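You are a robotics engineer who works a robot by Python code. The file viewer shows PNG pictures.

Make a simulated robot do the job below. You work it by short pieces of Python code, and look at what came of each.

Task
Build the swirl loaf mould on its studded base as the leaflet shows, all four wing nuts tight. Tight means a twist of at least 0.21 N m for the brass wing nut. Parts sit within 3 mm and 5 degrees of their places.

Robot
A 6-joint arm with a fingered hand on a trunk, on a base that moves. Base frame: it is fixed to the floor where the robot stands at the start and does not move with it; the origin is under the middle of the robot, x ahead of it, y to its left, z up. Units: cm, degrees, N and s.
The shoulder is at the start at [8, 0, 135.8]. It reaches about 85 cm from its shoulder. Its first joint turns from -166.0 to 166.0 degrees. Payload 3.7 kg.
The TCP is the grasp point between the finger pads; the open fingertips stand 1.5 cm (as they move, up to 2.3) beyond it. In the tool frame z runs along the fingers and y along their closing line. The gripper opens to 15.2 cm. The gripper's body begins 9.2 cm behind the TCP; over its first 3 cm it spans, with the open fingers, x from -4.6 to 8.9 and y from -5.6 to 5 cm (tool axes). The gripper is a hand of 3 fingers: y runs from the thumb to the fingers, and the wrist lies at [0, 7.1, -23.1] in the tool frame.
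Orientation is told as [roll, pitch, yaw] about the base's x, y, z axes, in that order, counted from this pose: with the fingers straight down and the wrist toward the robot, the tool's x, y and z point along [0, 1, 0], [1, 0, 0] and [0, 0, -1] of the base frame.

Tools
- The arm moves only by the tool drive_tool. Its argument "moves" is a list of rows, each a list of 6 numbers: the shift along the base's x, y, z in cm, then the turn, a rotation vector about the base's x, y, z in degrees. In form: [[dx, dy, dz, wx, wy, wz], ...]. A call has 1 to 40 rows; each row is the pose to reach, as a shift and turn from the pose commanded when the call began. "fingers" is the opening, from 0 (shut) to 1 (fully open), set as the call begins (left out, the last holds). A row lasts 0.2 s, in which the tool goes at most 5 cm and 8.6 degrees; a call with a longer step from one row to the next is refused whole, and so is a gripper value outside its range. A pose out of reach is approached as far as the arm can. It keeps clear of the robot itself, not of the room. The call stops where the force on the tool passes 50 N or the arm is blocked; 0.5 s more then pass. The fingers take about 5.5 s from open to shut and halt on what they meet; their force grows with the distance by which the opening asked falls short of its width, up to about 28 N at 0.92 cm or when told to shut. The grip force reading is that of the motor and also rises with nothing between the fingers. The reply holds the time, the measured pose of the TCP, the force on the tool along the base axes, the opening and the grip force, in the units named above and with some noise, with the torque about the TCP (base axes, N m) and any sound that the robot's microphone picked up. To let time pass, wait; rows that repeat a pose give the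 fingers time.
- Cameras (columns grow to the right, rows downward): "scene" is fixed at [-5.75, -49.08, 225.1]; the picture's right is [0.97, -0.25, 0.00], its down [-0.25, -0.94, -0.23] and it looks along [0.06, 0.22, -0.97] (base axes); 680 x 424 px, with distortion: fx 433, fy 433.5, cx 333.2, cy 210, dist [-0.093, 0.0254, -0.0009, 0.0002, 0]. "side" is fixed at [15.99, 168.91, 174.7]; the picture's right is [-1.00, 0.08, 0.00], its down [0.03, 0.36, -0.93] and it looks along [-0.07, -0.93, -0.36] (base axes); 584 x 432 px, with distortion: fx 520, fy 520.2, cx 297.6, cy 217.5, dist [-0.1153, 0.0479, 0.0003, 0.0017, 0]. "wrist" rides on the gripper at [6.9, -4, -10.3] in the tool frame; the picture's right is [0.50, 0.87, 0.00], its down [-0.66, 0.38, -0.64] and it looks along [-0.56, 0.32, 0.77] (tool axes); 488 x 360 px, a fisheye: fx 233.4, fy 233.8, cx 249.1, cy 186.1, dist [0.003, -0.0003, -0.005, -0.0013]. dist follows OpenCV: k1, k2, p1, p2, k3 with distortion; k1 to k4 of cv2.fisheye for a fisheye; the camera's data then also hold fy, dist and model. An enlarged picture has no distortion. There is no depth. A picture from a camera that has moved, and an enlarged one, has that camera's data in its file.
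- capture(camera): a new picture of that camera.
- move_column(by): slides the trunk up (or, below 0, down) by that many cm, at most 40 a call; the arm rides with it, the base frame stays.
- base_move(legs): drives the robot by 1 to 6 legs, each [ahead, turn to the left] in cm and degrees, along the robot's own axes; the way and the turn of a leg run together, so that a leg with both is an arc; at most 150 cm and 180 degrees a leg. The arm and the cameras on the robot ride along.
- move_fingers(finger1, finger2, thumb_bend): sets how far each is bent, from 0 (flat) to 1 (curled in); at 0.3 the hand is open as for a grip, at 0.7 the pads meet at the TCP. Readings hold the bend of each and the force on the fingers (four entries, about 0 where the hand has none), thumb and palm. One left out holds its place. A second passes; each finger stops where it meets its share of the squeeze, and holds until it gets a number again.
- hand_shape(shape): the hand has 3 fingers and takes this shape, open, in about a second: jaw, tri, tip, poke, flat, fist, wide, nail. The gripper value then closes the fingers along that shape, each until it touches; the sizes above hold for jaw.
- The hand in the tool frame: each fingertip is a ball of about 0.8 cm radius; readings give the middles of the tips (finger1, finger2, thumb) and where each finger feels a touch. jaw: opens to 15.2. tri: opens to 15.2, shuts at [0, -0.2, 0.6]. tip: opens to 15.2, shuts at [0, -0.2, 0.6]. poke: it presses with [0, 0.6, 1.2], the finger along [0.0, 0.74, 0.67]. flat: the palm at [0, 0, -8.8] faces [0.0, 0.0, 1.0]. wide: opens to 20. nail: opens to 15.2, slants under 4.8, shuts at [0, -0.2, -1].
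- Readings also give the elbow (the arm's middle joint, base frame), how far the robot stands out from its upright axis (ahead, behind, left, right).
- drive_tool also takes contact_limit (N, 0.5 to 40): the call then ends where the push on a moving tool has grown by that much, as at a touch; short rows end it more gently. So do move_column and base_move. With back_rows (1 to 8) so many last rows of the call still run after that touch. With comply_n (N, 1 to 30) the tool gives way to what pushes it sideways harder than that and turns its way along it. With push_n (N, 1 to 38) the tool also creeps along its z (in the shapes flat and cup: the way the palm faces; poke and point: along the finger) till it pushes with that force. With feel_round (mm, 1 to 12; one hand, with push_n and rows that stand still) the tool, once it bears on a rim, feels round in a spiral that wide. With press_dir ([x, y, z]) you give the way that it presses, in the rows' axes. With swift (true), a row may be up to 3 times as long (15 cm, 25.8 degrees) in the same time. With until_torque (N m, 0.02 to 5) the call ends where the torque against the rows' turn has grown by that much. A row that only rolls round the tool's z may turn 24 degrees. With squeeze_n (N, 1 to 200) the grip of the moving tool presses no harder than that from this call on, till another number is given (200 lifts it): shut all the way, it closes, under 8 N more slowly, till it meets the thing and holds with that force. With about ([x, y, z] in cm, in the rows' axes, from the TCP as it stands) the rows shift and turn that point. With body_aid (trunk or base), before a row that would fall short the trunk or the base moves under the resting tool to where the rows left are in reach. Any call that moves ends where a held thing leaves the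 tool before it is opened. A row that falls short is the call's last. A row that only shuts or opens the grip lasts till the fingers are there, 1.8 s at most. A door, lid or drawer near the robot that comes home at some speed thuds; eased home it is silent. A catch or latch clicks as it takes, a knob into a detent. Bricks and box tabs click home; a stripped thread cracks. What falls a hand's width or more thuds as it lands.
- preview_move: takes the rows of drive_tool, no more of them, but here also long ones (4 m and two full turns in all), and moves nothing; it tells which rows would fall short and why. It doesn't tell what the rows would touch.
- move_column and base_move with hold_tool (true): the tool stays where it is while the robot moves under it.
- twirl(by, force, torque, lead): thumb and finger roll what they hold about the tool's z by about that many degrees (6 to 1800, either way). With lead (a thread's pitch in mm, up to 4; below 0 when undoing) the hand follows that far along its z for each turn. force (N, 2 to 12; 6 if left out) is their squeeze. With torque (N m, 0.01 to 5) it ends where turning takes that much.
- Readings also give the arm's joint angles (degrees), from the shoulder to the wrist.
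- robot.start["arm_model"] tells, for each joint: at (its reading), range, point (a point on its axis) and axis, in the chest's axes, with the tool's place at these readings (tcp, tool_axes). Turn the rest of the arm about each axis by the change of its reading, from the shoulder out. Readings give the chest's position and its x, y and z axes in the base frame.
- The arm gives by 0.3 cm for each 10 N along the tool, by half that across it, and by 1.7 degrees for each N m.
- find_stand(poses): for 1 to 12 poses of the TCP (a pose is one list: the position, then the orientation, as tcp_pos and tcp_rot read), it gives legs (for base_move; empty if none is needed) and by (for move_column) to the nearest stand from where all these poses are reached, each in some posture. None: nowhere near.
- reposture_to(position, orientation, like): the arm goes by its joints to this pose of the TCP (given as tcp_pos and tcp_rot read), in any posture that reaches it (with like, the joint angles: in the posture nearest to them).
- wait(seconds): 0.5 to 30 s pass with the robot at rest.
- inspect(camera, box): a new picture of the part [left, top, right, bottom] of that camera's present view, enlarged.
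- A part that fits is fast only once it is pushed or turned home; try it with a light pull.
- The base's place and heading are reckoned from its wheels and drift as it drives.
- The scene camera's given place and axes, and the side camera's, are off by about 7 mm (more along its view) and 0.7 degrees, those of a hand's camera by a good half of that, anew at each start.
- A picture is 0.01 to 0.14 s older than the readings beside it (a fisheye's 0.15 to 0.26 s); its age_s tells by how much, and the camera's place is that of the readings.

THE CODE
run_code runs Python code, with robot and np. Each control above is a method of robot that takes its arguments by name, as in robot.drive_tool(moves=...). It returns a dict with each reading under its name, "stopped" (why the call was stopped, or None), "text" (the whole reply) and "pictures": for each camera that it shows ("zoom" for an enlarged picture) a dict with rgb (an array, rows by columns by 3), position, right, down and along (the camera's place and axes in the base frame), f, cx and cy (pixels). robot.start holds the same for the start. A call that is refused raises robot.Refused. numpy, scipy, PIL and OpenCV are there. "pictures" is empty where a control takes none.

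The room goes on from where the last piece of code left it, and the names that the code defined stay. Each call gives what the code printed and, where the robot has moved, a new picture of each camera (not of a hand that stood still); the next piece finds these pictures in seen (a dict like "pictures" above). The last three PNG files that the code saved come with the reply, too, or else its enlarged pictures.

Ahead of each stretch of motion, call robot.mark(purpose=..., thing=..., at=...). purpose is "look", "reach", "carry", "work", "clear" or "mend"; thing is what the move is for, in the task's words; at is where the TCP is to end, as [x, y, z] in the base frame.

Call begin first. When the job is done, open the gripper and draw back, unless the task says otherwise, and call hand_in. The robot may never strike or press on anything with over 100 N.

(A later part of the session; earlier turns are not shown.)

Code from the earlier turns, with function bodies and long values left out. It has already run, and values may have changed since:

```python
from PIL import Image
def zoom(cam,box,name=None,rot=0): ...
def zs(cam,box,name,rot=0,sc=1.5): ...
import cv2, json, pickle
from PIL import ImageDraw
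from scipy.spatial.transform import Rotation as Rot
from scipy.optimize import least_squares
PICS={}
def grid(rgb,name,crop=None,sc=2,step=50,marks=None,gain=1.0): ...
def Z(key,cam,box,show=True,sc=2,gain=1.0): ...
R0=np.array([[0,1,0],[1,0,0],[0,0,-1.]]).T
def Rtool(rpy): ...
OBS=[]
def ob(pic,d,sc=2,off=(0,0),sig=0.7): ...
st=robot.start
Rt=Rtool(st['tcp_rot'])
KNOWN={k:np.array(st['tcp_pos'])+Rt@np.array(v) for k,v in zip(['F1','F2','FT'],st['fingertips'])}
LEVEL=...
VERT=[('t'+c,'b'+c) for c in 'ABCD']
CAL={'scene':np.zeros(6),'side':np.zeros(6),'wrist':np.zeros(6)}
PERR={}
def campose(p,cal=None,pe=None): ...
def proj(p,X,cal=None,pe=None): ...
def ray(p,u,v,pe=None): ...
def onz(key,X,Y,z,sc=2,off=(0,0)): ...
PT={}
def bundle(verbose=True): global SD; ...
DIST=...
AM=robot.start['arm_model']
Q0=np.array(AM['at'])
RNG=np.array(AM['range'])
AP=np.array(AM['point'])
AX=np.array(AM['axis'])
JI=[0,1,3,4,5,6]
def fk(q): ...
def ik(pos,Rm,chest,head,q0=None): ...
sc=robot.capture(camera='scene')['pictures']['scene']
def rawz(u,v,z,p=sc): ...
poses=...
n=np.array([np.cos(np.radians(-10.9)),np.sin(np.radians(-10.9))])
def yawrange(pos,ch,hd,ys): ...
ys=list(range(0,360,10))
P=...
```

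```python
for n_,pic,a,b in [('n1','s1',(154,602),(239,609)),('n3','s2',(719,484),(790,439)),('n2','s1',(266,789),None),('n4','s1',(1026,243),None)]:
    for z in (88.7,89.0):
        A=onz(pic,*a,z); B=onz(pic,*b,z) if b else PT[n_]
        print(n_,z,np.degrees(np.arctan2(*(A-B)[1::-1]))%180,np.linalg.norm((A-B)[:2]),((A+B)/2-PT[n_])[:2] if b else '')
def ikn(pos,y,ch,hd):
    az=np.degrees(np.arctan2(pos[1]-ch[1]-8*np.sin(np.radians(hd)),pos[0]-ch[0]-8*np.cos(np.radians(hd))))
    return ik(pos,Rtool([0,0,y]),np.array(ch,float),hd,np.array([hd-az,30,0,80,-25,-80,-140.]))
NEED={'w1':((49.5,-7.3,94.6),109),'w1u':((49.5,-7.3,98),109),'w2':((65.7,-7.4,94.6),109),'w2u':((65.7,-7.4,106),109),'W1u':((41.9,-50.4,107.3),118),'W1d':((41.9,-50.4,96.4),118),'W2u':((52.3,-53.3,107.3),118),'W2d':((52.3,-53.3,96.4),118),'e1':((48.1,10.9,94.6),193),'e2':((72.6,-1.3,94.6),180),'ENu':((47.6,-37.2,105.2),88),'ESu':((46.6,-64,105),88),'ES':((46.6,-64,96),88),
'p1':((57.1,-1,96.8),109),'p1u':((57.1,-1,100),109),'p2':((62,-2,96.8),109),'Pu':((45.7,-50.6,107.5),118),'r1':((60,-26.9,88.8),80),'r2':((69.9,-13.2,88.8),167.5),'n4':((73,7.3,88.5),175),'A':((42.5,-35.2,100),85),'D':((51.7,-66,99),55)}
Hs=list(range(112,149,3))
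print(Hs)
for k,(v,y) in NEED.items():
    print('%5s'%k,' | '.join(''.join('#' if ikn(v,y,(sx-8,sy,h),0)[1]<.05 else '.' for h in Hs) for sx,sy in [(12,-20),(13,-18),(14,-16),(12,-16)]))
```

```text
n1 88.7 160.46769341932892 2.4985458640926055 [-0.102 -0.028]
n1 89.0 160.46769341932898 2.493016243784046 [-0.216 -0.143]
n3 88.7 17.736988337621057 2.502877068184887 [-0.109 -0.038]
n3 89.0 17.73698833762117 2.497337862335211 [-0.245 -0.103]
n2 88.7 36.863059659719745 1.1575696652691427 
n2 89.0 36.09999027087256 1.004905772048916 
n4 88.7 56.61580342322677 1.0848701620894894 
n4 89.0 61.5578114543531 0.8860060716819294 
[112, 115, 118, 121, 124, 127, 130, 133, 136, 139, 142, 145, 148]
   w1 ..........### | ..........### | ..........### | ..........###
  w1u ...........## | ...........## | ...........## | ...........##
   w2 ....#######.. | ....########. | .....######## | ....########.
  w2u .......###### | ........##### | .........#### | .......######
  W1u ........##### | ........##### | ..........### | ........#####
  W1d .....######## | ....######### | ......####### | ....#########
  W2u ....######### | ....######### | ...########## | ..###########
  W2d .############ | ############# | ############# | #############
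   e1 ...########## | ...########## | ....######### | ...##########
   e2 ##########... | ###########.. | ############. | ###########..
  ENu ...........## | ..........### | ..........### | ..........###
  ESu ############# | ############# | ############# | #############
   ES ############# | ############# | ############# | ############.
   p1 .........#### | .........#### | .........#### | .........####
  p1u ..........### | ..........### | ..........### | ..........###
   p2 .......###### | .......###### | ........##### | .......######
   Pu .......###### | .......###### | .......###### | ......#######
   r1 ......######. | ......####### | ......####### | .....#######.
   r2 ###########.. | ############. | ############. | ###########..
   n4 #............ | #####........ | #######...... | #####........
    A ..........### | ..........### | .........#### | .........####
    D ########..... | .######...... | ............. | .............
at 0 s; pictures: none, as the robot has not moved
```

```python
from scipy.interpolate import PchipInterpolator
LAST=robot.start
CMD={'p':np.array([20.48,-55.19,104.8]),'R':Rtool([0,0,0])}
LOG=[]
def show(r,full=False):
    print('t',r.get('clock'),'pos',np.array(r['tcp_pos']),'rot',np.array(r['tcp_rot']),'F',np.array(r['force']),'T',np.array(r['wrist_torque']),'w',r['gripper_width'],'ff',r['finger_force'],np.array(r['finger forces']),'STOP' if r['stopped'] else '',r['stopped'] or '')
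    known=('clock','tcp_pos','tcp_rot','force','wrist_torque','gripper_width','finger_force','shape','bend','finger forces','fingertips','joint angles','elbow','trunk travel','robot x','stands out','chest ')
    for l in r['text'].split('\n'):
        if full or not l.startswith(known): print('   ',l)
def took(r,quiet=False):
    global LAST
    LAST=r; LOG.append({k:v for k,v in r.items() if k!='pictures'})
    if not quiet: show(r)
    return r
def sync(rot=False):
    CMD['p']=np.array(LAST['tcp_pos'],float)
    if rot: CMD['R']=Rtool(LAST['tcp_rot'])
def asR(o):
    if np.ndim(o)==0: return Rtool([0,0,o])
    if np.ndim(o)==1: return Rtool(o)
    return o
def mkrows(wps,v=4.0,w=7.5,ease=True):
    K=[np.zeros(6)]
    for p,o in wps:
        K.append(np.r_[np.array(p,float)-CMD['p'],np.degrees(Rot.from_matrix(asR(o)@CMD['R'].T).as_rotvec()) if o is not None else K[-1][3:]])
    K=np.array(K); d=np.diff(K,axis=0)
    s=np.r_[0,np.cumsum(np.maximum(np.maximum(np.linalg.norm(d[:,:3],axis=1)/v,np.linalg.norm(d[:,3:],axis=1)/w),1e-3))]
    f=PchipInterpolator(s,K); n=max(1,int(np.ceil(s[-1])))
    while True:
        wt=np.ones(n)
        if ease and n>=4: wt[0]=wt[-1]=.5
        rows=f(np.cumsum(wt)/wt.sum()*s[-1]); dd=np.diff(np.vstack([np.zeros(6),rows]),axis=0)
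        if np.linalg.norm(dd[:,:3],axis=1).max()<=v*1.1 and np.linalg.norm(dd[:,3:],axis=1).max()<=w*1.1: return rows
        n+=1
def chest():
    ax=np.array(LAST['chest axes']); return np.array(LAST['chest position']),np.degrees(np.arctan2(ax[0][1],ax[0][0]))
def check(rows,ch=None,hd=None,q=None,verbose=False):
    c,h=chest()
    if ch is None: ch,hd=c,h
    if q is None: q=np.array(LAST['joint angles'])
    ok=True;Q=[]
    for i,r in enumerate(rows):
        q,e,pts=ik(CMD['p']+r[:3],Rot.from_rotvec(np.radians(r[3:])).as_matrix()@CMD['R'],np.array(ch,float),hd,q); Q.append(np.r_[q,pts[3][2]])
        if e>.05 or verbose: print('row',i,(CMD['p']+r[:3]).round(1),q.round(),round(e,2))
        ok&=e<=.05
    Q=np.array(Q); print('  j3 min %.0f j5 min %.0f j6 %.0f..%.0f elbow z min %.0f'%(Q[:,3].min(),Q[:,5].min(),Q[:,6].min(),Q[:,6].max(),Q[:,7].min()))
    return ok
def go(wps,v=4.0,w=7.5,hold=0,chk=True,quiet=False,ease=True,**kw):
    rows=mkrows(wps,v,w,ease)
    if chk and not check(rows): raise RuntimeError('path out of reach')
    rows=np.vstack([rows]+[rows[-1]]*hold)
    r=took(robot.drive_tool(moves=rows.round(4).tolist(),**kw),quiet)
    CMD['p']=CMD['p']+rows[-1][:3]; CMD['R']=Rot.from_rotvec(np.radians(rows[-1][3:])).as_matrix()@CMD['R']
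    dev=np.array(r['tcp_pos'])-CMD['p']; da=np.degrees(Rot.from_matrix(Rtool(r['tcp_rot'])@CMD['R'].T).as_rotvec())
    if not quiet: print('  dev',dev,da)
    if r['stopped'] or np.linalg.norm(dev)>.35: sync(np.linalg.norm(da)>.5); print('  synced')
    return r
def column(to,hold=False):
    by=float(to-LAST['chest position'][2]); tl=LAST['trunk travel left (down, up)']; by=float(np.clip(by,tl[0],tl[1]))
    r=took(robot.move_column(by=round(by,2),hold_tool=hold) if hold else robot.move_column(by=round(by,2)))
    if not hold: CMD['p']=CMD['p']+[0,0,round(by,2)]
    print('  chest',r['chest position'],'dev',np.array(r['tcp_pos'])-CMD['p'])
CMD['p'][2]+=12
rows=mkrows([((44,-48,108),100)]); print(len(rows),check(rows,(0,0,147.8),0,verbose=True))
CMD['p'][2]-=12
for ch,hd in [((0,0,147.8),-40),((0,0,147.8),-77),((3,-7,147.8),-60),((7.3,-13.2,147.8),-45)]:
    print(ikn((44,-48,108),100,ch,hd)[:2])
sv=dict(CMD); CMD['p']=np.array([44,-48,108.]);CMD['R']=Rtool([0,0,100])
rows=mkrows([((50,-28,105),118),((49.5,-7.3,99.5),109)]); check(rows,(7.3,-13.2,147.8),-45,q=ikn((44,-48,108),100,(7.3,-13.2,147.8),-45)[0],verbose=True)
CMD.update(sv)
```

```text
row 0 [ 21.4 -54.9 116.5] [  69.   63.    0.   43.  -42. -113.  -88.] 0.0
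row 1 [ 23.2 -54.4 115.8] [  67.   61.    0.   48.  -42. -111.  -94.] 0.0
row 2 [ 25.  -53.8 115.1] [  65.   58.    0.   51.  -42. -108.  -99.] 0.0
row 3 [ 26.8 -53.3 114.4] [  63.   56.    0.   54.  -42. -105. -104.] 0.0
row 4 [ 28.6 -52.7 113.8] [  62.   54.    0.   57.  -41. -102. -108.] 0.0
row 5 [ 30.4 -52.1 113.1] [  60.   53.    0.   59.  -40.  -99. -113.] 0.0
row 6 [ 32.2 -51.6 112.4] [  58.   51.    0.   60.  -38.  -95. -117.] 0.0
row 7 [ 34.  -51.  111.7] [  57.   50.    0.   61.  -36.  -92. -122.] 0.0
row 8 [ 35.9 -50.5 111. ] [  55.   49.    0.   62.  -34.  -88. -126.] 0.0
row 9 [ 37.7 -49.9 110.4] [  54.   48.    0.   62.  -31.  -84. -131.] 0.0
row 10 [ 39.5 -49.4 109.7] [  52.   48.    0.   61.  -28.  -81. -136.] 0.0
row 11 [ 41.3 -48.8 109. ] [  51.   48.    0.   60.  -25.  -77. -141.] 0.0
row 12 [ 43.1 -48.3 108.3] [  50.   48.    0.   59.  -22.  -73. -146.] 0.0
row 13 [ 44. -48. 108.] [  50.   48.    0.   58.  -20.  -71. -149.] 0.0
  j3 min 43 j5 min -113 j6 -149..-88 elbow z min 127
14 True
(array([   4.433,   42.426,    0.   ,   68.52 ,  -22.497,  -77.629, -146.205]), np.float64(2.3203437069836282e-11))
(array([ -37.928,   45.434,    0.   ,   62.476,  -25.608,  -76.913, -140.203]), np.float64(2.7392652477719573e-14))
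(array([ -22.817,   31.259,    0.   ,   90.07 ,  -25.897,  -89.755, -144.502]), np.float64(1.5739905274011854e-14))
(array([  -8.318,   19.849,    0.   ,  110.227,  -26.42 ,  -97.79 , -147.997]), np.float64(4.3089040523297015e-13))
row 0 [ 44.9 -46.  107.8] [ -11.   19.    0.  112.  -26.  -98. -148.] 0.0
row 1 [ 46.7 -42.  107.3] [ -17.   17.    0.  113.  -27.  -98. -148.] 0.0
row 2 [ 48.2 -38.  106.7] [ -24.   15.    0.  114.  -28.  -98. -146.] 0.0
row 3 [ 49.3 -33.9 106.1] [ -30.   14.    0.  114.  -29.  -99. -143.] 0.0
row 4 [ 49.9 -29.9 105.4] [ -37.   13.    0.  114.  -32. -100. -139.] 0.0
row 5 [ 50.  -25.8 104.6] [ -44.   12.    0.  114.  -35. -101. -134.] 0.0
row 6 [ 50.  -21.7 103.6] [ -51.   11.    0.  112.  -38. -103. -128.] 0.0
row 7 [ 49.9 -17.6 102.6] [ -58.   12.    0.  109.  -40. -105. -120.] 0.0
row 8 [ 49.8 -13.5 101.4] [ -64.   13.    0.  105.  -42. -108. -112.] 0.0
row 9 [ 49.6  -9.4 100.2] [ -70.   15.    0.   99.  -43. -111. -103.] 0.0
row 10 [49.5 -7.3 99.5] [ -73.   17.    0.   95.  -43. -112.  -98.] 0.0
  j3 min 95 j5 min -112 j6 -148..-98 elbow z min 115
at 0 s; pictures: none, as the robot has not moved
```

```python
robot.mark(purpose='reach',thing='first side wall',at=[49.5,-7.3,94.6])
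column(147.5)
go([((44,-48,108),100)],fingers=0.37)
print(LAST['fingertips'],LAST['chest position'],LAST['joint angles'],LAST['stands out'])
```

```text
t 2.0 pos [ 20.4  -55.32 116.44] rot [ 0.   0.  -0.1] F [-0.7 -0.1 -0.1] T [ 0.02 -0.02 -0.02] w 15.2 ff 0.2 [0.  0.  0.1 0.  0.  0. ]  
  chest [-0.03, -0.03, 147.48] dev [-0.08 -0.13 -0.09]
  j3 min 43 j5 min -113 j6 -149..-88 elbow z min 127
t 5.3 pos [ 43.99 -47.96 107.79] rot [  0.    0.  100.2] F [ 0.6 -0.9  0.6] T [-0.02  0.01 -0.03] w 5.61 ff 0.1 [0.  0.  0.  0.1 0.  0. ]  
    joints allow a turn about the tool's z of: [40.0, -20.0]
  dev [-0.01  0.04 -0.21] [0.  0.  0.2]
[[3.19, 1.77, 0.52], [-3.14, 1.71, 0.67], [0.02, -3.59, 0.58]] [-0.01, -0.02, 147.49] [49.8, 47.9, 0.0, 58.0, -19.9, -71.0, -149.4] [50.3, 26.8, 30.4, 55.8]
at 5 s; pictures: scene, wrist, side
```

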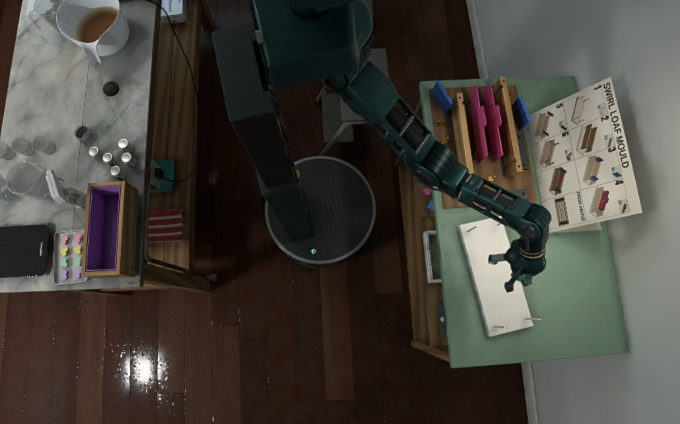

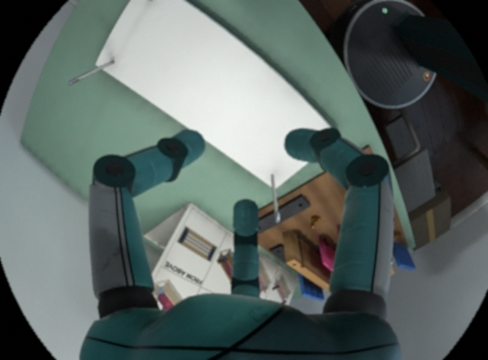

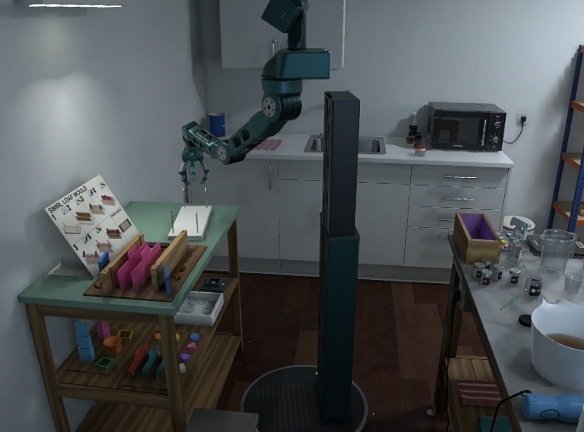

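```python
NP=[0]
def posekey(): return 'P%.2f'%LAST['clock']
FRAME={'now':0}
def snap(cam,X,half):
    base=robot.capture(camera=cam)['pictures'][cam] if (cam=='wrist' or cam not in BASEP) else BASEP[cam]
    base['cam']=cam; BASEP[cam]=base
    o,R=campose(base); X=np.array(X,float); d=np.linalg.norm(X-o); uv=proj(base,X)
    H,W=base['rgb'].shape[:2]; h=max(half/d*base['f']*1.15,H/12.)
    box=[int(max(0,min(uv[0]-h,W-20))),int(max(0,min(uv[1]-h,H-20))),int(min(W,max(uv[0]+h,20))),int(min(H,max(uv[1]+h,20)))]
    p=robot.inspect(camera=cam,box=box)['pictures']['zoom']; p['cam']=cam; NP[0]+=1; key='%s%d'%(cam[:2],NP[0])
    p['tcp']=(np.array(LAST['tcp_pos']),Rtool(LAST['tcp_rot'])); p['cmd']=(CMD['p'].copy(),CMD['R'].copy()); p['frame']=FRAME['now']; p['when']=posekey()
    if cam=='wrist': p['pose']=posekey()
    PICS[key]=p; return key
BASEP={}
def virt(key,X,half,N=320,up=None):
    p=PICS[key]; o,R=campose(p,None,PERR.get(p.get('pose'))); z=np.array(X,float)-o; d=np.linalg.norm(z); z/=d
    if up is None: up=[0,1,0] if p['cam']=='scene' else [0,0,1]
    x=np.cross(z,up); x/=np.linalg.norm(x); y=np.cross(z,x); V=np.array([x,y,z]).T
    f=N/2/(half/d); Kv=np.array([[f,0,N/2],[0,f,N/2],[0,0,1]]); K=np.array([[p['f'],0,p['cx']],[0,p['f'],p['cy']],[0,0,1]])
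    Hm=K@R.T@V@np.linalg.inv(Kv)
    return cv2.warpPerspective(p['rgb'],Hm,(N,N),flags=cv2.INTER_CUBIC|cv2.WARP_INVERSE_MAP),Hm
SHEETS={}
def sheet(name,items,N=320,cols=4,gain=1.3,cross=True):
    # items: (label, cam or pic key, X, half[, extra marks])
    rows=(len(items)+cols-1)//cols; S=Image.new('RGB',(min(cols,len(items))*N,rows*N)); d=ImageDraw.Draw(S); T=[]
    for i,it in enumerate(items):
        lab,cam,X,half=it[:4]
        key=cam if cam in PICS else snap(cam,X,half); im,Hm=virt(key,X,half,N)
        im=(255*(im/255.)**(1/gain)).astype(np.uint8); x0,y0=i%cols*N,i//cols*N
        S.paste(Image.fromarray(im),(x0,y0)); d.text((x0+3,y0+3),'%s %s'%(lab,key),fill=(255,255,0)); c=N//2
        if cross:
            for a,b in ((0,14),(N-14,N)): d.line([x0+a,y0+c,x0+b,y0+c],fill=(255,0,0)); d.line([x0+c,y0+a,x0+c,y0+b],fill=(255,0,0))
        if len(it)>4:
            uv=proj(PICS[key],np.array(it[4]),None,PERR.get(PICS[key].get('pose'))); w=np.c_[uv,np.ones(len(uv))]@np.linalg.inv(Hm).T; w=w[:,:2]/w[:,2:]
            for a in w:
                if 0<a[0]<N and 0<a[1]<N: d.ellipse([x0+a[0]-.6,y0+a[1]-.6,x0+a[0]+1,y0+a[1]+1],fill=(255,0,0))
        T.append((lab,key,Hm,x0,y0))
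    S.save(name+'.png'); SHEETS[name]=(T,N,cols)
def pix(name,X,Y):
    T,N,cols=SHEETS[name]; lab,key,Hm,x0,y0=T[int(Y//N)*cols+int(X//N)]; w=Hm@[X-x0,Y-y0,1]; return key,w[0]/w[2],w[1]/w[2]
def sray(name,X,Y):
    k,u,v=pix(name,X,Y); return ray(PICS[k],u,v,PERR.get(PICS[k].get('pose')))
def sz(name,X,Y,z):
    o,d=sray(name,X,Y); return o+d*(z-o[2])/d[2]
def sob(name,lst,sig=0.03):
    for n,X,Y in lst:
        k,u,v=pix(name,X,Y); p=PICS[k]; o,R=campose(p); P=PT.get(n,KNOWN.get(n,np.array(LAST['tcp_pos']))); q=(P-o)@R
        OBS[:]=[o_ for o_ in OBS if not(o_[0]==k and o_[1]==n)]
        OBS.append((k,n,u,v,max(.7,sig*p['f']*np.linalg.norm(q)/q[2]**2)))
def tri(rays):
    A=sum(np.eye(3)-np.outer(d,d) for o,d in rays); b=sum((np.eye(3)-np.outer(d,d))@o for o,d in rays); X=np.linalg.solve(A,b)
    return X,[round(float(np.linalg.norm(np.cross(X-o,d))),3) for o,d in rays]
def tips():
    return np.array(LAST['tcp_pos'])+np.array(LAST['fingertips'])@Rtool(LAST['tcp_rot']).T
tp=tips()
sheet('h1',[(n,'wrist',PT[n],2.5) for n in ['tB','bB','kB','tD','bD','kD','r1a','r1b','trSE','w2s','n3','kA']])
T0=np.array(LAST['tcp_pos'])
sheet('h2',[('hand','side',T0+[0,0,4],8),('hand','scene',T0+[0,0,2],8),('tips','wrist',T0-[0,0,.6],5)],N=600,cols=3,gain=1.6)
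```

```text
at 5 s; pictures: h1.png, h2.png
```

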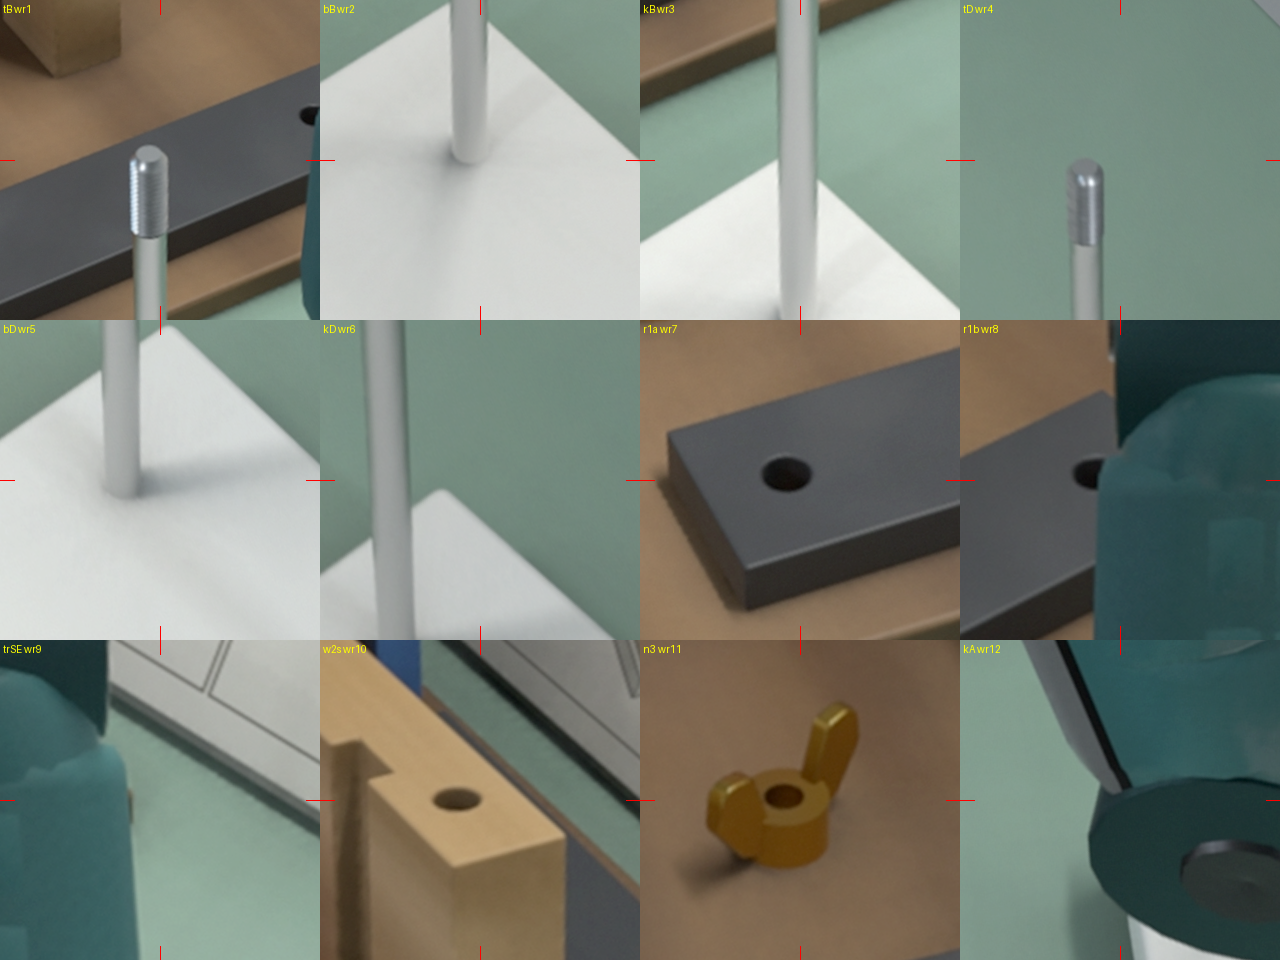

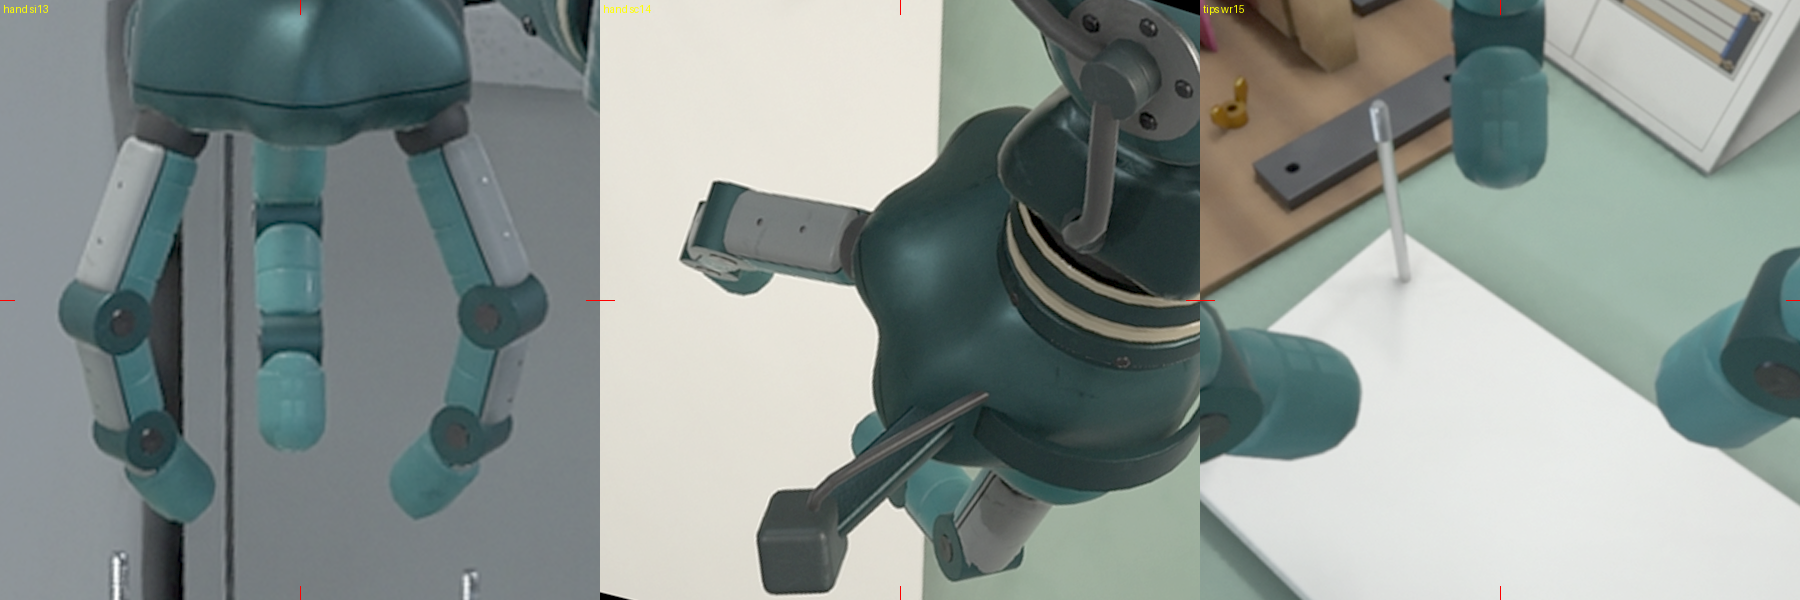

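```python
sob('h1',[('tB',148.5,154),('bB',470,149),('tD',1085,166),('bD',122,484),('kD',442,487),('r1a',786.5,474),('r1c0',667,434),('r1c3',746,568),('w2s',457,799),('w2c3',455,867),('w2c2',566,835),('n3',783.5,795)])
bundle()
print(PERR)
for n in ['tA','tB','tC','tD','bA','w1n','w1s','n3']: print(n,PT[n],SD[n])
for k in ['w1','wr1']:
    p=PICS[k]; t,R=p.get('tcp',(np.array(st['tcp_pos']),Rtool(st['tcp_rot'])))
    print(R.T@(p['position']-t)); print((R.T@p['_R']).T)
```

```text
cost 37.20156460143008 171
scene [ 0.331  0.066  0.751  0.078 -0.192 -0.308] [0.207 0.205 0.37  0.071 0.088 0.121]
side [ 0.475 -0.469  0.064 -0.255 -0.138 -0.184] [0.463 0.186 0.649 0.038 0.115 0.067]
wrist [ 0.477 -0.096 -1.074 -0.259 -0.399  0.174] [0.072 0.097 0.098 0.095 0.13  0.119]
{'P0': array([ 0.018,  0.001, -0.035, -0.029,  0.016,  0.09 ]), 'P5.30': array([-0.007, -0.015,  0.041,  0.013,  0.016, -0.128])}
tA [ 42.421 -35.058  98.577] [0.074 0.07  0.107]
tB [ 52.784 -35.435  98.564] [0.096 0.082 0.107]
tC [ 41.323 -65.543  98.575] [0.08  0.086 0.107]
tD [ 51.69  -65.914  98.573] [0.101 0.097 0.108]
bA [ 42.42  -35.059  88.445] [0.075 0.072 0.118]
w1n [52.349  7.889 94.692] [0.15  0.177 0.113]
w1s [ 46.462 -22.041  94.696] [0.097 0.102 0.112]
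n3 [ 56.012 -19.89   87.647] [0.121 0.118 0.124]
[  6.875  -4.042 -10.382]
[[ 0.501  0.866 -0.002]
 [-0.665  0.383 -0.642]
 [-0.555  0.322  0.767]]
[  6.837  -4.114 -10.38 ]
[[ 0.499  0.867 -0.002]
 [-0.664  0.381 -0.643]
 [-0.557  0.322  0.766]]
at 5 s; pictures: none, as the robot has not moved
```

```python
robot.mark(purpose='reach',thing='first side wall',at=[49.5,-7.3,94.6])
r=took(robot.base_move(legs=[[0,-77],[15.2,32]],hold_tool=True),True); show(r,True)
FRAME['now']=1
```

```text
t 21.4 pos [ 43.77 -47.95 108.1 ] rot [ -0.3   0.1 100.1] F [-0.1  1.1 -0.7] T [-0.01 -0.01  0.  ] w 5.61 ff 0.0 [0.  0.1 0.1 0.  0.1 0. ]  
    clock: 21.4
    tcp_pos: [43.77, -47.95, 108.1]
    tcp_rot: [-0.3, 0.1, 100.1]
    force: [-0.1, 1.1, -0.7]
    wrist_torque: [-0.01, -0.01, 0.0]
    gripper_width: 5.61
    finger_force: 0.0
    shape: jaw
    bend: [0.55, 0.55, 0.55]
    finger forces: [0.0, 0.1, 0.1, 0.0, 0.1, 0.0]
    fingertips: [[3.19, 1.77, 0.52], [-3.14, 1.71, 0.67], [0.02, -3.59, 0.58]]
    joint angles: [-9.1, 20.2, 0.0, 110.6, -26.4, -98.2, -148.3]
    elbow: [24.73, -28.03, 116.95]
    trunk travel left (down, up): [-83.6, 0.4]
    robot x, y, heading: [6.9, -13.24, -45.7]
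    stands out: [57.5, 26.8, 30.4, 30.4]
    chest position: [7.14, -13.08, 147.5]
    chest axes: [[0.6973, -0.7168, 0.0], [0.7168, 0.6973, 0.0], [0.0, 0.0, 1.0]]
at 21 s; pictures: scene, wrist, side
```

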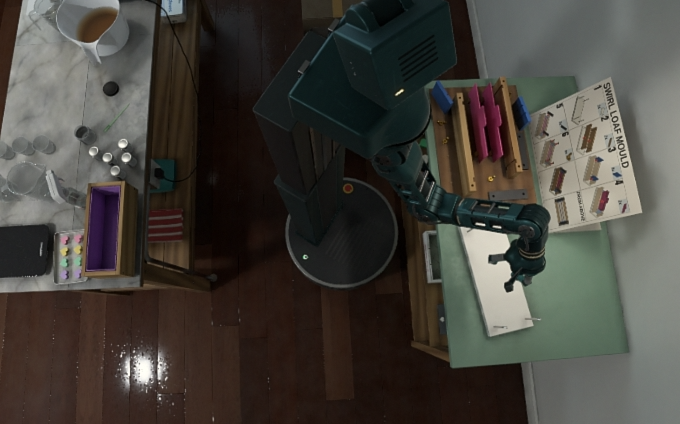

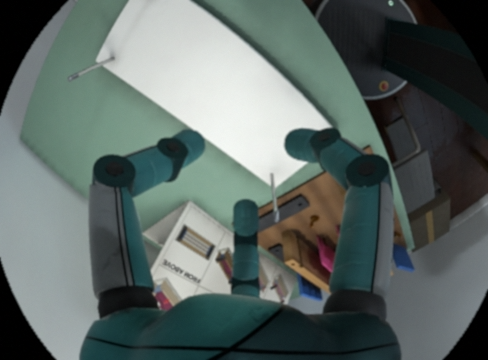

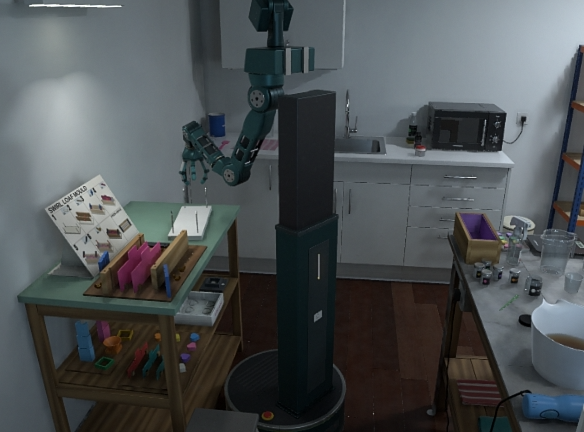

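```python
sheet('h3',[(n,'wrist',PT[n],2.5) for n in ['tB','bB','tD','bD','kD','r1a','w2s','n3']])
```

```text
at 21 s; pictures: h3.png
```

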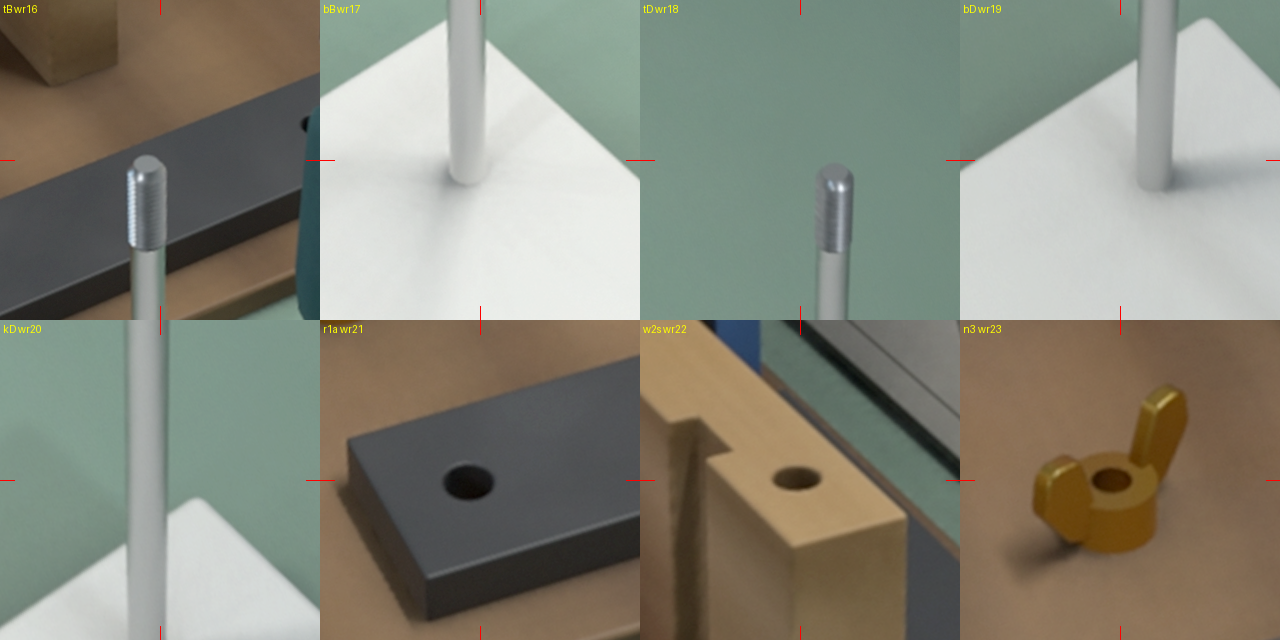

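```python
sob('h3',[('tB',146.5,163),('bB',468,170),('tD',834.5,171),('bD',1155,178),('kD',197,496),('r1a',468.5,482),('r1c0',347,440),('r1c3',427,580),('w2s',797,478),('w2c3',794,548),('w2c2',907,516),('n3',1111.5,480)])
CAL['fr']=np.zeros(6); FC=np.array([45,-30,90.])
def frT(cal): 
    f=cal['fr']; R=Rot.from_rotvec(np.radians(f[3:])).as_matrix(); return R,FC-R@FC+f[:3]
def campose(p,cal=None,pe=None):
    cal=CAL if cal is None else cal; c=cal[p['cam']]
    if '_R' not in p:
        M=np.array([p['right'],p['down'],p['along']]).T
        U,_,Vt=np.linalg.svd(M); p['_R']=U@Vt
    R=p['_R']; pos=np.array(p['position'])+R@c[:3]; R=R@cv2.Rodrigues(np.radians(c[3:]))[0]
    if p['cam']!='wrist' or p.get('frame',1)==0:
        A,t=frT(cal); pos=A@pos+t; R=A@R
    if pe is not None:
        pos=pos+pe[:3]; R=cv2.Rodrigues(np.radians(pe[3:]))[0]@R
    return pos,R
PICS['w1']['frame']=PICS['w2']['frame']=0
KNOWN0=dict(KNOWN); KNOWN={}
def bundle(verbose=True):
    names=sorted({o[1] for o in OBS}); idx={n:i for i,n in enumerate(names)}
    for n in names:
        if n not in PT:
            o=[o for o in OBS if o[1]==n][0]; c,d=ray(PICS[o[0]],o[2],o[3]); PT[n]=KNOWN.get(n,c+d*(90-c[2])/d[2])
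    cams=['scene','side','wrist','fr']
    pri={'scene':[.5,.5,.9,.5,.5,.5],'side':[.5,.5,.9,.5,.5,.5],'wrist':[.35,.35,.7,.4,.4,.4],'fr':[2,2,.03,.03,.03,2]}
    pics=sorted({o[0] for o in OBS}); wp=sorted({PICS[k].get('pose',k) for k in pics if PICS[k]['cam']=='wrist'})
    grp={}
    for o in OBS: grp.setdefault(PICS[o[0]].get('pose',PICS[o[0]]['cam']),[]).append(o)
    arr={g:(PICS[v[0][0]],np.array([idx[o[1]] for o in v]),np.array([[(o[2]-PICS[o[0]]['cx'])/PICS[o[0]]['f'],(o[3]-PICS[o[0]]['cy'])/PICS[o[0]]['f']] for o in v]),np.array([o[4]/PICS[o[0]]['f'] for o in v])) for g,v in grp.items()}
    x0=np.concatenate([CAL[c] for c in cams]+[PERR.get(k,np.zeros(6)) for k in wp]+[PT[n] for n in names])
    n0=24+6*len(wp)
    def un(x): return {c:x[6*i:6*i+6] for i,c in enumerate(cams)},{k:x[24+6*i:30+6*i] for i,k in enumerate(wp)},x[n0:].reshape(-1,3)
    def res(x):
        cal,pe,P=un(x); r=[]
        for g,(p,i,uv,s) in arr.items():
            o,R=campose(p,cal,pe.get(g)); q=(P[i]-o)@R; r.append(((q[:,:2]/q[:,2:]-uv)/s[:,None]).ravel())
        for c in cams: r.append(cal[c]/pri[c])
        for k in wp: r.append(pe[k]/np.array([.04,.04,.04,.07,.07,.07]))
        for g in LEVEL:
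            z=np.array([P[idx[n],2] for n in g if n in idx]); r.append((z-z.mean())/.015)
        for a,b in VERT:
            if a in idx and b in idx: r.append((P[idx[a],:2]-P[idx[b],:2])/.01)
        A,t=frT(cal)
        for n,v in KNOWN0.items(): r.append((P[idx[n]]-A@v-t)/.1)
        for n,v in KNOWN.items():
            if n in idx: r.append((P[idx[n]]-v)/.06)
        for a,b,c,d in DIST: r.append([(np.linalg.norm(P[idx[a]]-P[idx[b]])-np.linalg.norm(P[idx[c]]-P[idx[d]]))/.01])
        return np.concatenate(r)
    s=least_squares(res,x0,loss='soft_l1',f_scale=2)
    cal,pe,P=un(s.x); CAL.update({k:v.copy() for k,v in cal.items()}); PERR.update(pe)
    for n in names: PT[n]=P[idx[n]].copy()
    sd=np.sqrt(np.diag(np.linalg.pinv(s.jac.T@s.jac)))
    global SD; SD={n:sd[n0+3*idx[n]:n0+3*idx[n]+3] for n in names}
    if verbose:
        print('cost',s.cost,len(s.fun)-len(x0)); 
        for i,c in enumerate(cams): print(c,CAL[c],sd[6*i:6*i+6])
        for k in wp: print(k,pe[k])
        for o in OBS:
            e=proj(PICS[o[0]],PT[o[1]],None,PERR.get(PICS[o[0]].get('pose',o[0])))-o[2:4]
            if np.linalg.norm(e)>2.2*o[4]: print('  res',o[0],o[1],e,round(o[4],1))
bundle()
for n in ['tA','tB','tC','tD','bA','w1n','w1s','n3']: print(n,PT[n],SD[n])
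```

```text
cost 39.2794205893168 195
scene [ 0.329  0.044  0.644  0.09  -0.199 -0.266] [0.21  0.203 0.379 0.071 0.089 0.12 ]
side [ 0.343 -0.488 -0.104 -0.261 -0.099 -0.163] [0.454 0.209 0.663 0.044 0.113 0.072]
wrist [ 0.454 -0.14  -1.059 -0.257 -0.383  0.233] [0.072 0.1   0.105 0.085 0.125 0.12 ]
fr [-0.358 -0.077  0.035 -0.005  0.003 -0.56 ] [0.083 0.083 0.035 0.028 0.029 0.123]
P0 [ 0.015 -0.    -0.009 -0.04  -0.005  0.094]
P21.40 [ 0.     0.    -0.073 -0.036  0.032  0.001]
P5.30 [-0.003 -0.013  0.103  0.025 -0.003 -0.119]
tA [ 42.025 -35.103  98.631] [0.091 0.093 0.121]
tB [ 52.394 -35.588  98.626] [0.107 0.103 0.121]
tC [ 40.603 -65.589  98.628] [0.106 0.109 0.121]
tD [ 50.972 -66.072  98.631] [0.121 0.117 0.121]
bA [ 42.025 -35.103  88.487] [0.091 0.094 0.131]
w1n [52.408  7.768 94.746] [0.188 0.189 0.125]
w1s [ 46.204 -22.114  94.749] [0.116 0.12  0.125]
n3 [ 55.772 -20.062  87.699] [0.135 0.134 0.135]
at 21 s; pictures: none, as the robot has not moved
```

```python
def U(a): return np.array([np.cos(np.radians(a)),np.sin(np.radians(a)),0])
def ang(v): return float(np.degrees(np.arctan2(v[1],v[0])))
def wz(p,z): return np.array([p[0],p[1],z],float)
a=ang(PT['w1n']-PT['w1s']); c=(PT['w1n']+PT['w1s'])/2; psi=a+30; g=c-0.59*U(a+90); print(a,g)
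robot.mark(purpose='reach',thing='first side wall',at=wz(g,94.0).tolist())
go([((50,-28,105),118),(wz(g,98.5),psi)])
print(robot.capture(camera='wrist').keys())
sheet('h4',[(n,'wrist',PT[n],2.5) for n in ['w1n','w1c0','n1','n2','e1c3','e1c0','p1n','p2n','p1s','p2s','w2s','trNW']])
```

```text
78.26978729252217 [49.884 -7.293 94.748]
  j3 min 92 j5 min -111 j6 -148..-96 elbow z min 115
t 24.2 pos [49.72 -7.16 98.75] rot [ -0.2   0.6 108.4] F [-1.   0.8 -0.5] T [-0.03  0.   -0.03] w 5.61 ff 0.1 [0.1 0.  0.  0.1 0.  0. ]  
    joints allow a turn about the tool's z of: [0.0, -80.0]
  dev [-0.164  0.133  0.25 ] [-0.507 -0.379  0.131]
dict_keys(['stopped', 'text', 'taken', 'pictures'])
at 24 s; pictures: scene, wrist, side, h4.png
```

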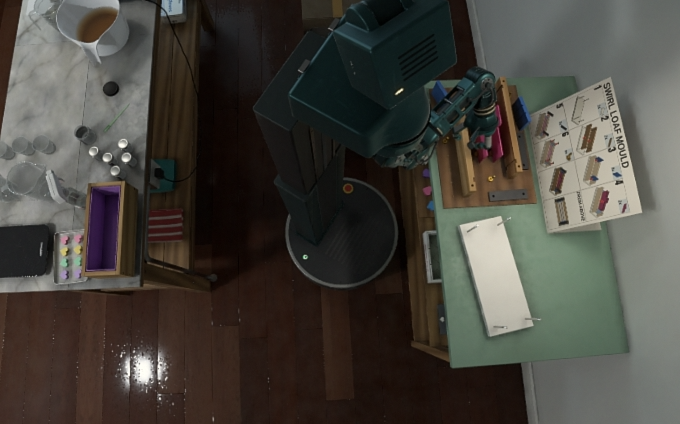

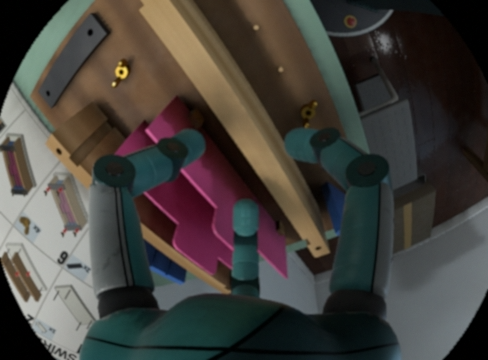

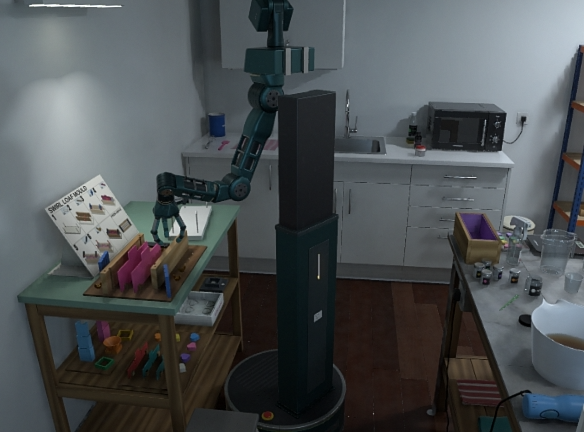

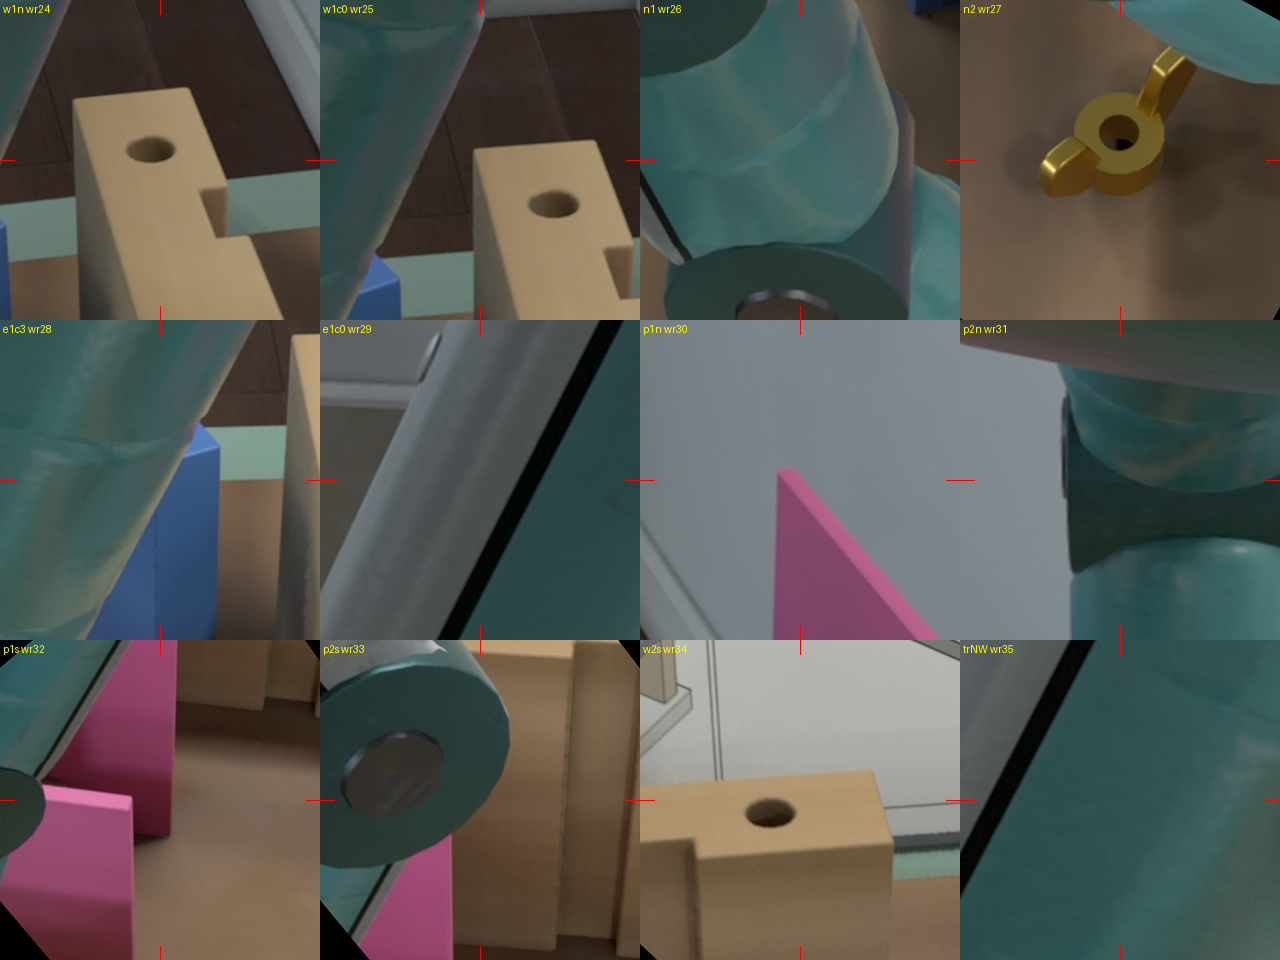

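```python
print(LAST['joint angles'],LAST['chest position'],LAST['chest axes'])
sob('h4',[('w1n',151,149.5),('w1c0',473,149),('w1c1',596,140),('n2',1119,132.5),('p1n',787,469),('p1s',132,803),('w2s',770.5,813),('w2c2',872,770),('w2c3',894,843)])
sheet('h5',[(n,'wrist',PT[n],2.5) for n in ['n3','r1a','r1b','trSE']])
```

```text
[-73.9, 17.3, 0.0, 92.8, -43.5, -111.2, -96.2] [7.12, -12.91, 147.51] [[0.6966, -0.7175, 0.0002], [0.7175, 0.6966, -0.0006], [0.0002, 0.0006, 1.0]]
at 24 s; pictures: h5.png
```

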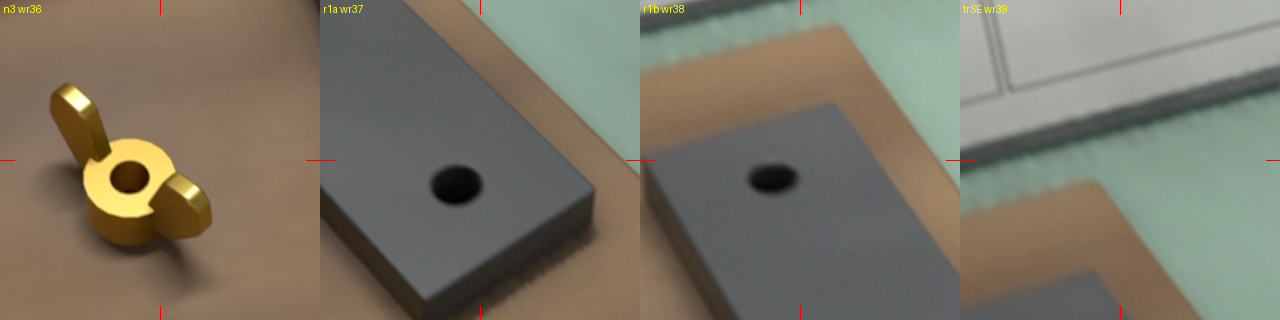

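```python
sob('h5',[('n3',129.5,177),('r1a',456.5,185),('r1c0',425,300),('r1c3',595,188),('r1b',773.5,178.5),('r1c2',832,101),('trSE',1097,178)])
bundle()
for n in ['tA','tB','tC','tD','bA','w1n','w1s','n3']: print(n,PT[n],SD[n])
for r in [robot.start]+LOG:
    q=np.array(r['joint angles']); a,b,_=fk(q); C=np.array(r['chest axes']).T
    print(C@a+r['chest position']-r['tcp_pos'], np.degrees(Rot.from_matrix(C@b@Rtool(r['tcp_rot']).T).as_rotvec()))
for k in ['w1','wr1','wr16','wr24']:
    p=PICS[k]; t,R=p.get('tcp',(np.array(st['tcp_pos']),Rtool(st['tcp_rot'])))
    print(R.T@(p['position']-t), p['_R'].T@(p['position']-t), Rot.from_matrix(R.T@p['_R']).as_rotvec(degrees=True))
```

```text
cost 49.88640156071022 227
scene [ 0.125 -0.14  -0.495  0.083 -0.234 -0.252] [0.201 0.194 0.259 0.069 0.085 0.102]
side [ 0.523 -0.285 -2.173 -0.246 -0.082 -0.166] [0.396 0.197 0.45  0.042 0.097 0.066]
wrist [ 0.361 -0.038 -1.138 -0.197 -0.388  0.199] [0.064 0.093 0.101 0.073 0.084 0.086]
fr [-0.392 -0.008  0.025 -0.001  0.001 -0.551] [0.074 0.083 0.031 0.028 0.029 0.097]
P0 [ 0.014  0.008 -0.019 -0.032  0.014  0.105]
P21.40 [ 0.002  0.034 -0.091  0.029  0.033  0.003]
P24.20 [-0.002 -0.034  0.019 -0.081  0.005  0.004]
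P5.30 [ 0.011 -0.011  0.099  0.052 -0.022 -0.152]
tA [ 42.146 -34.931  98.532] [0.072 0.079 0.118]
tB [ 52.61  -35.419  98.527] [0.081 0.083 0.117]
tC [ 40.712 -65.711  98.531] [0.099 0.109 0.118]
tD [ 51.177 -66.198  98.533] [0.107 0.111 0.118]
bA [ 42.145 -34.931  88.29 ] [0.073 0.079 0.121]
w1n [52.622  8.352 94.6  ] [0.091 0.105 0.118]
w1s [ 46.366 -21.819  94.604] [0.075 0.083 0.118]
n3 [ 56.016 -19.735  87.488] [0.084 0.086 0.123]
[-0.059 -0.001 -0.016] [ 0.058 -0.019  0.096]
[ 0.086  0.145 -0.044] [ 0.09  -0.077  0.122]
[-0.034 -0.091  0.162] [-0.026 -0.001 -0.027]
[ 0.078 -0.072 -0.006] [-0.095  0.139 -0.003]
[ 0.019  0.059 -0.081] [-0.027  0.002 -0.08 ]
[  6.875  -4.042 -10.382] [ -0.039   0.544 -13.08 ] [-36.197 -20.762  57.456]
[  6.837  -4.114 -10.38 ] [ -0.137   0.564 -13.08 ] [-36.27  -20.86   57.542]
[  6.92   -3.986 -10.249] [  0.015   0.461 -12.985] [-36.209 -20.847  57.504]
[  6.862  -3.956 -10.163] [ -0.003   0.465 -12.877] [-36.216 -20.926  57.534]
at 24 s; pictures: none, as the robot has not moved
```

```python
def meas(r=None):
    r=r or LAST
    q=np.array(r['joint angles']); a,b,_=fk(q); C=np.array(r['chest axes']).T
    p=(C@a+r['chest position']+np.array(r['tcp_pos']))/2
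    R=Rot.from_matrix([C@b,Rtool(r['tcp_rot'])]).mean().as_matrix(); return p,R
def rpy(R): return Rot.from_matrix(R@R0.T).as_euler('xyz',degrees=True)
def sync(rot=False):
    p,R=meas(); CMD['p']=p
    if rot: CMD['R']=R
sync(True)
a=ang(PT['w1n']-PT['w1s']); c=(PT['w1n']+PT['w1s'])/2; psi=a+30; g=c-0.59*U(a+90); print(a,g)
robot.mark(purpose='reach',thing='first side wall',at=wz(g,92.7).tolist())
go([(wz(g,92.7),psi)],v=2,fingers=0.30)
go([(CMD['p'],None)],fingers=0,squeeze_n=8,hold=2)
print(np.array(LAST['fingertips']),LAST['bend'])
sheet('h6',[('w1n','wrist',PT['w1n'],2.5),('w1s','scene',PT['w1s'],2.5),('w1n','side',PT['w1n'],2.5),('w1s','side',PT['w1s'],2.5)])
```

```text
78.28524739506604 [50.072 -6.853 94.602]
  j3 min 80 j5 min -110 j6 -95..-87 elbow z min 116
t 25.4 pos [49.9  -7.15 92.31] rot [  0.   -0.3 108.4] F [ 0.6  0.4 -0.8] T [-0.01 -0.01  0.01] w 4.47 ff 0.0 [0.1 0.1 0.  0.1 0.  0. ]  
    joints allow a turn about the tool's z of: [30.0, -80.0]
  dev [-0.172 -0.297 -0.39 ] [0.285 0.094 0.115]
  synced
  j3 min 80 j5 min -101 j6 -87..-87 elbow z min 116
t 28.3 pos [49.91 -7.17 92.32] rot [ -0.1  -0.3 108.5] F [ 0.1 -0.8 -0.8] T [-0.03 -0.01  0.08] w 1.71 ff 7.5 [6.4 0.  0.  0.1 6.3 0. ]  
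    mean force: [0.22, -0.54, 0.23]
    touch: [[1.85, 1.09, 0.63], -, [0.55, -0.48, 0.67]]
    joints allow a turn about the tool's z of: [30.0, -80.0]
  dev [-0.055 -0.117 -0.039] [ 0.316 -0.     0.214]
[[ 2.39  1.4   0.71]
 [-1.3   0.8   0.36]
 [-0.04 -0.8   0.41]] [0.59, 0.67, 0.69]
at 28 s; pictures: scene, wrist, side, h6.png
```

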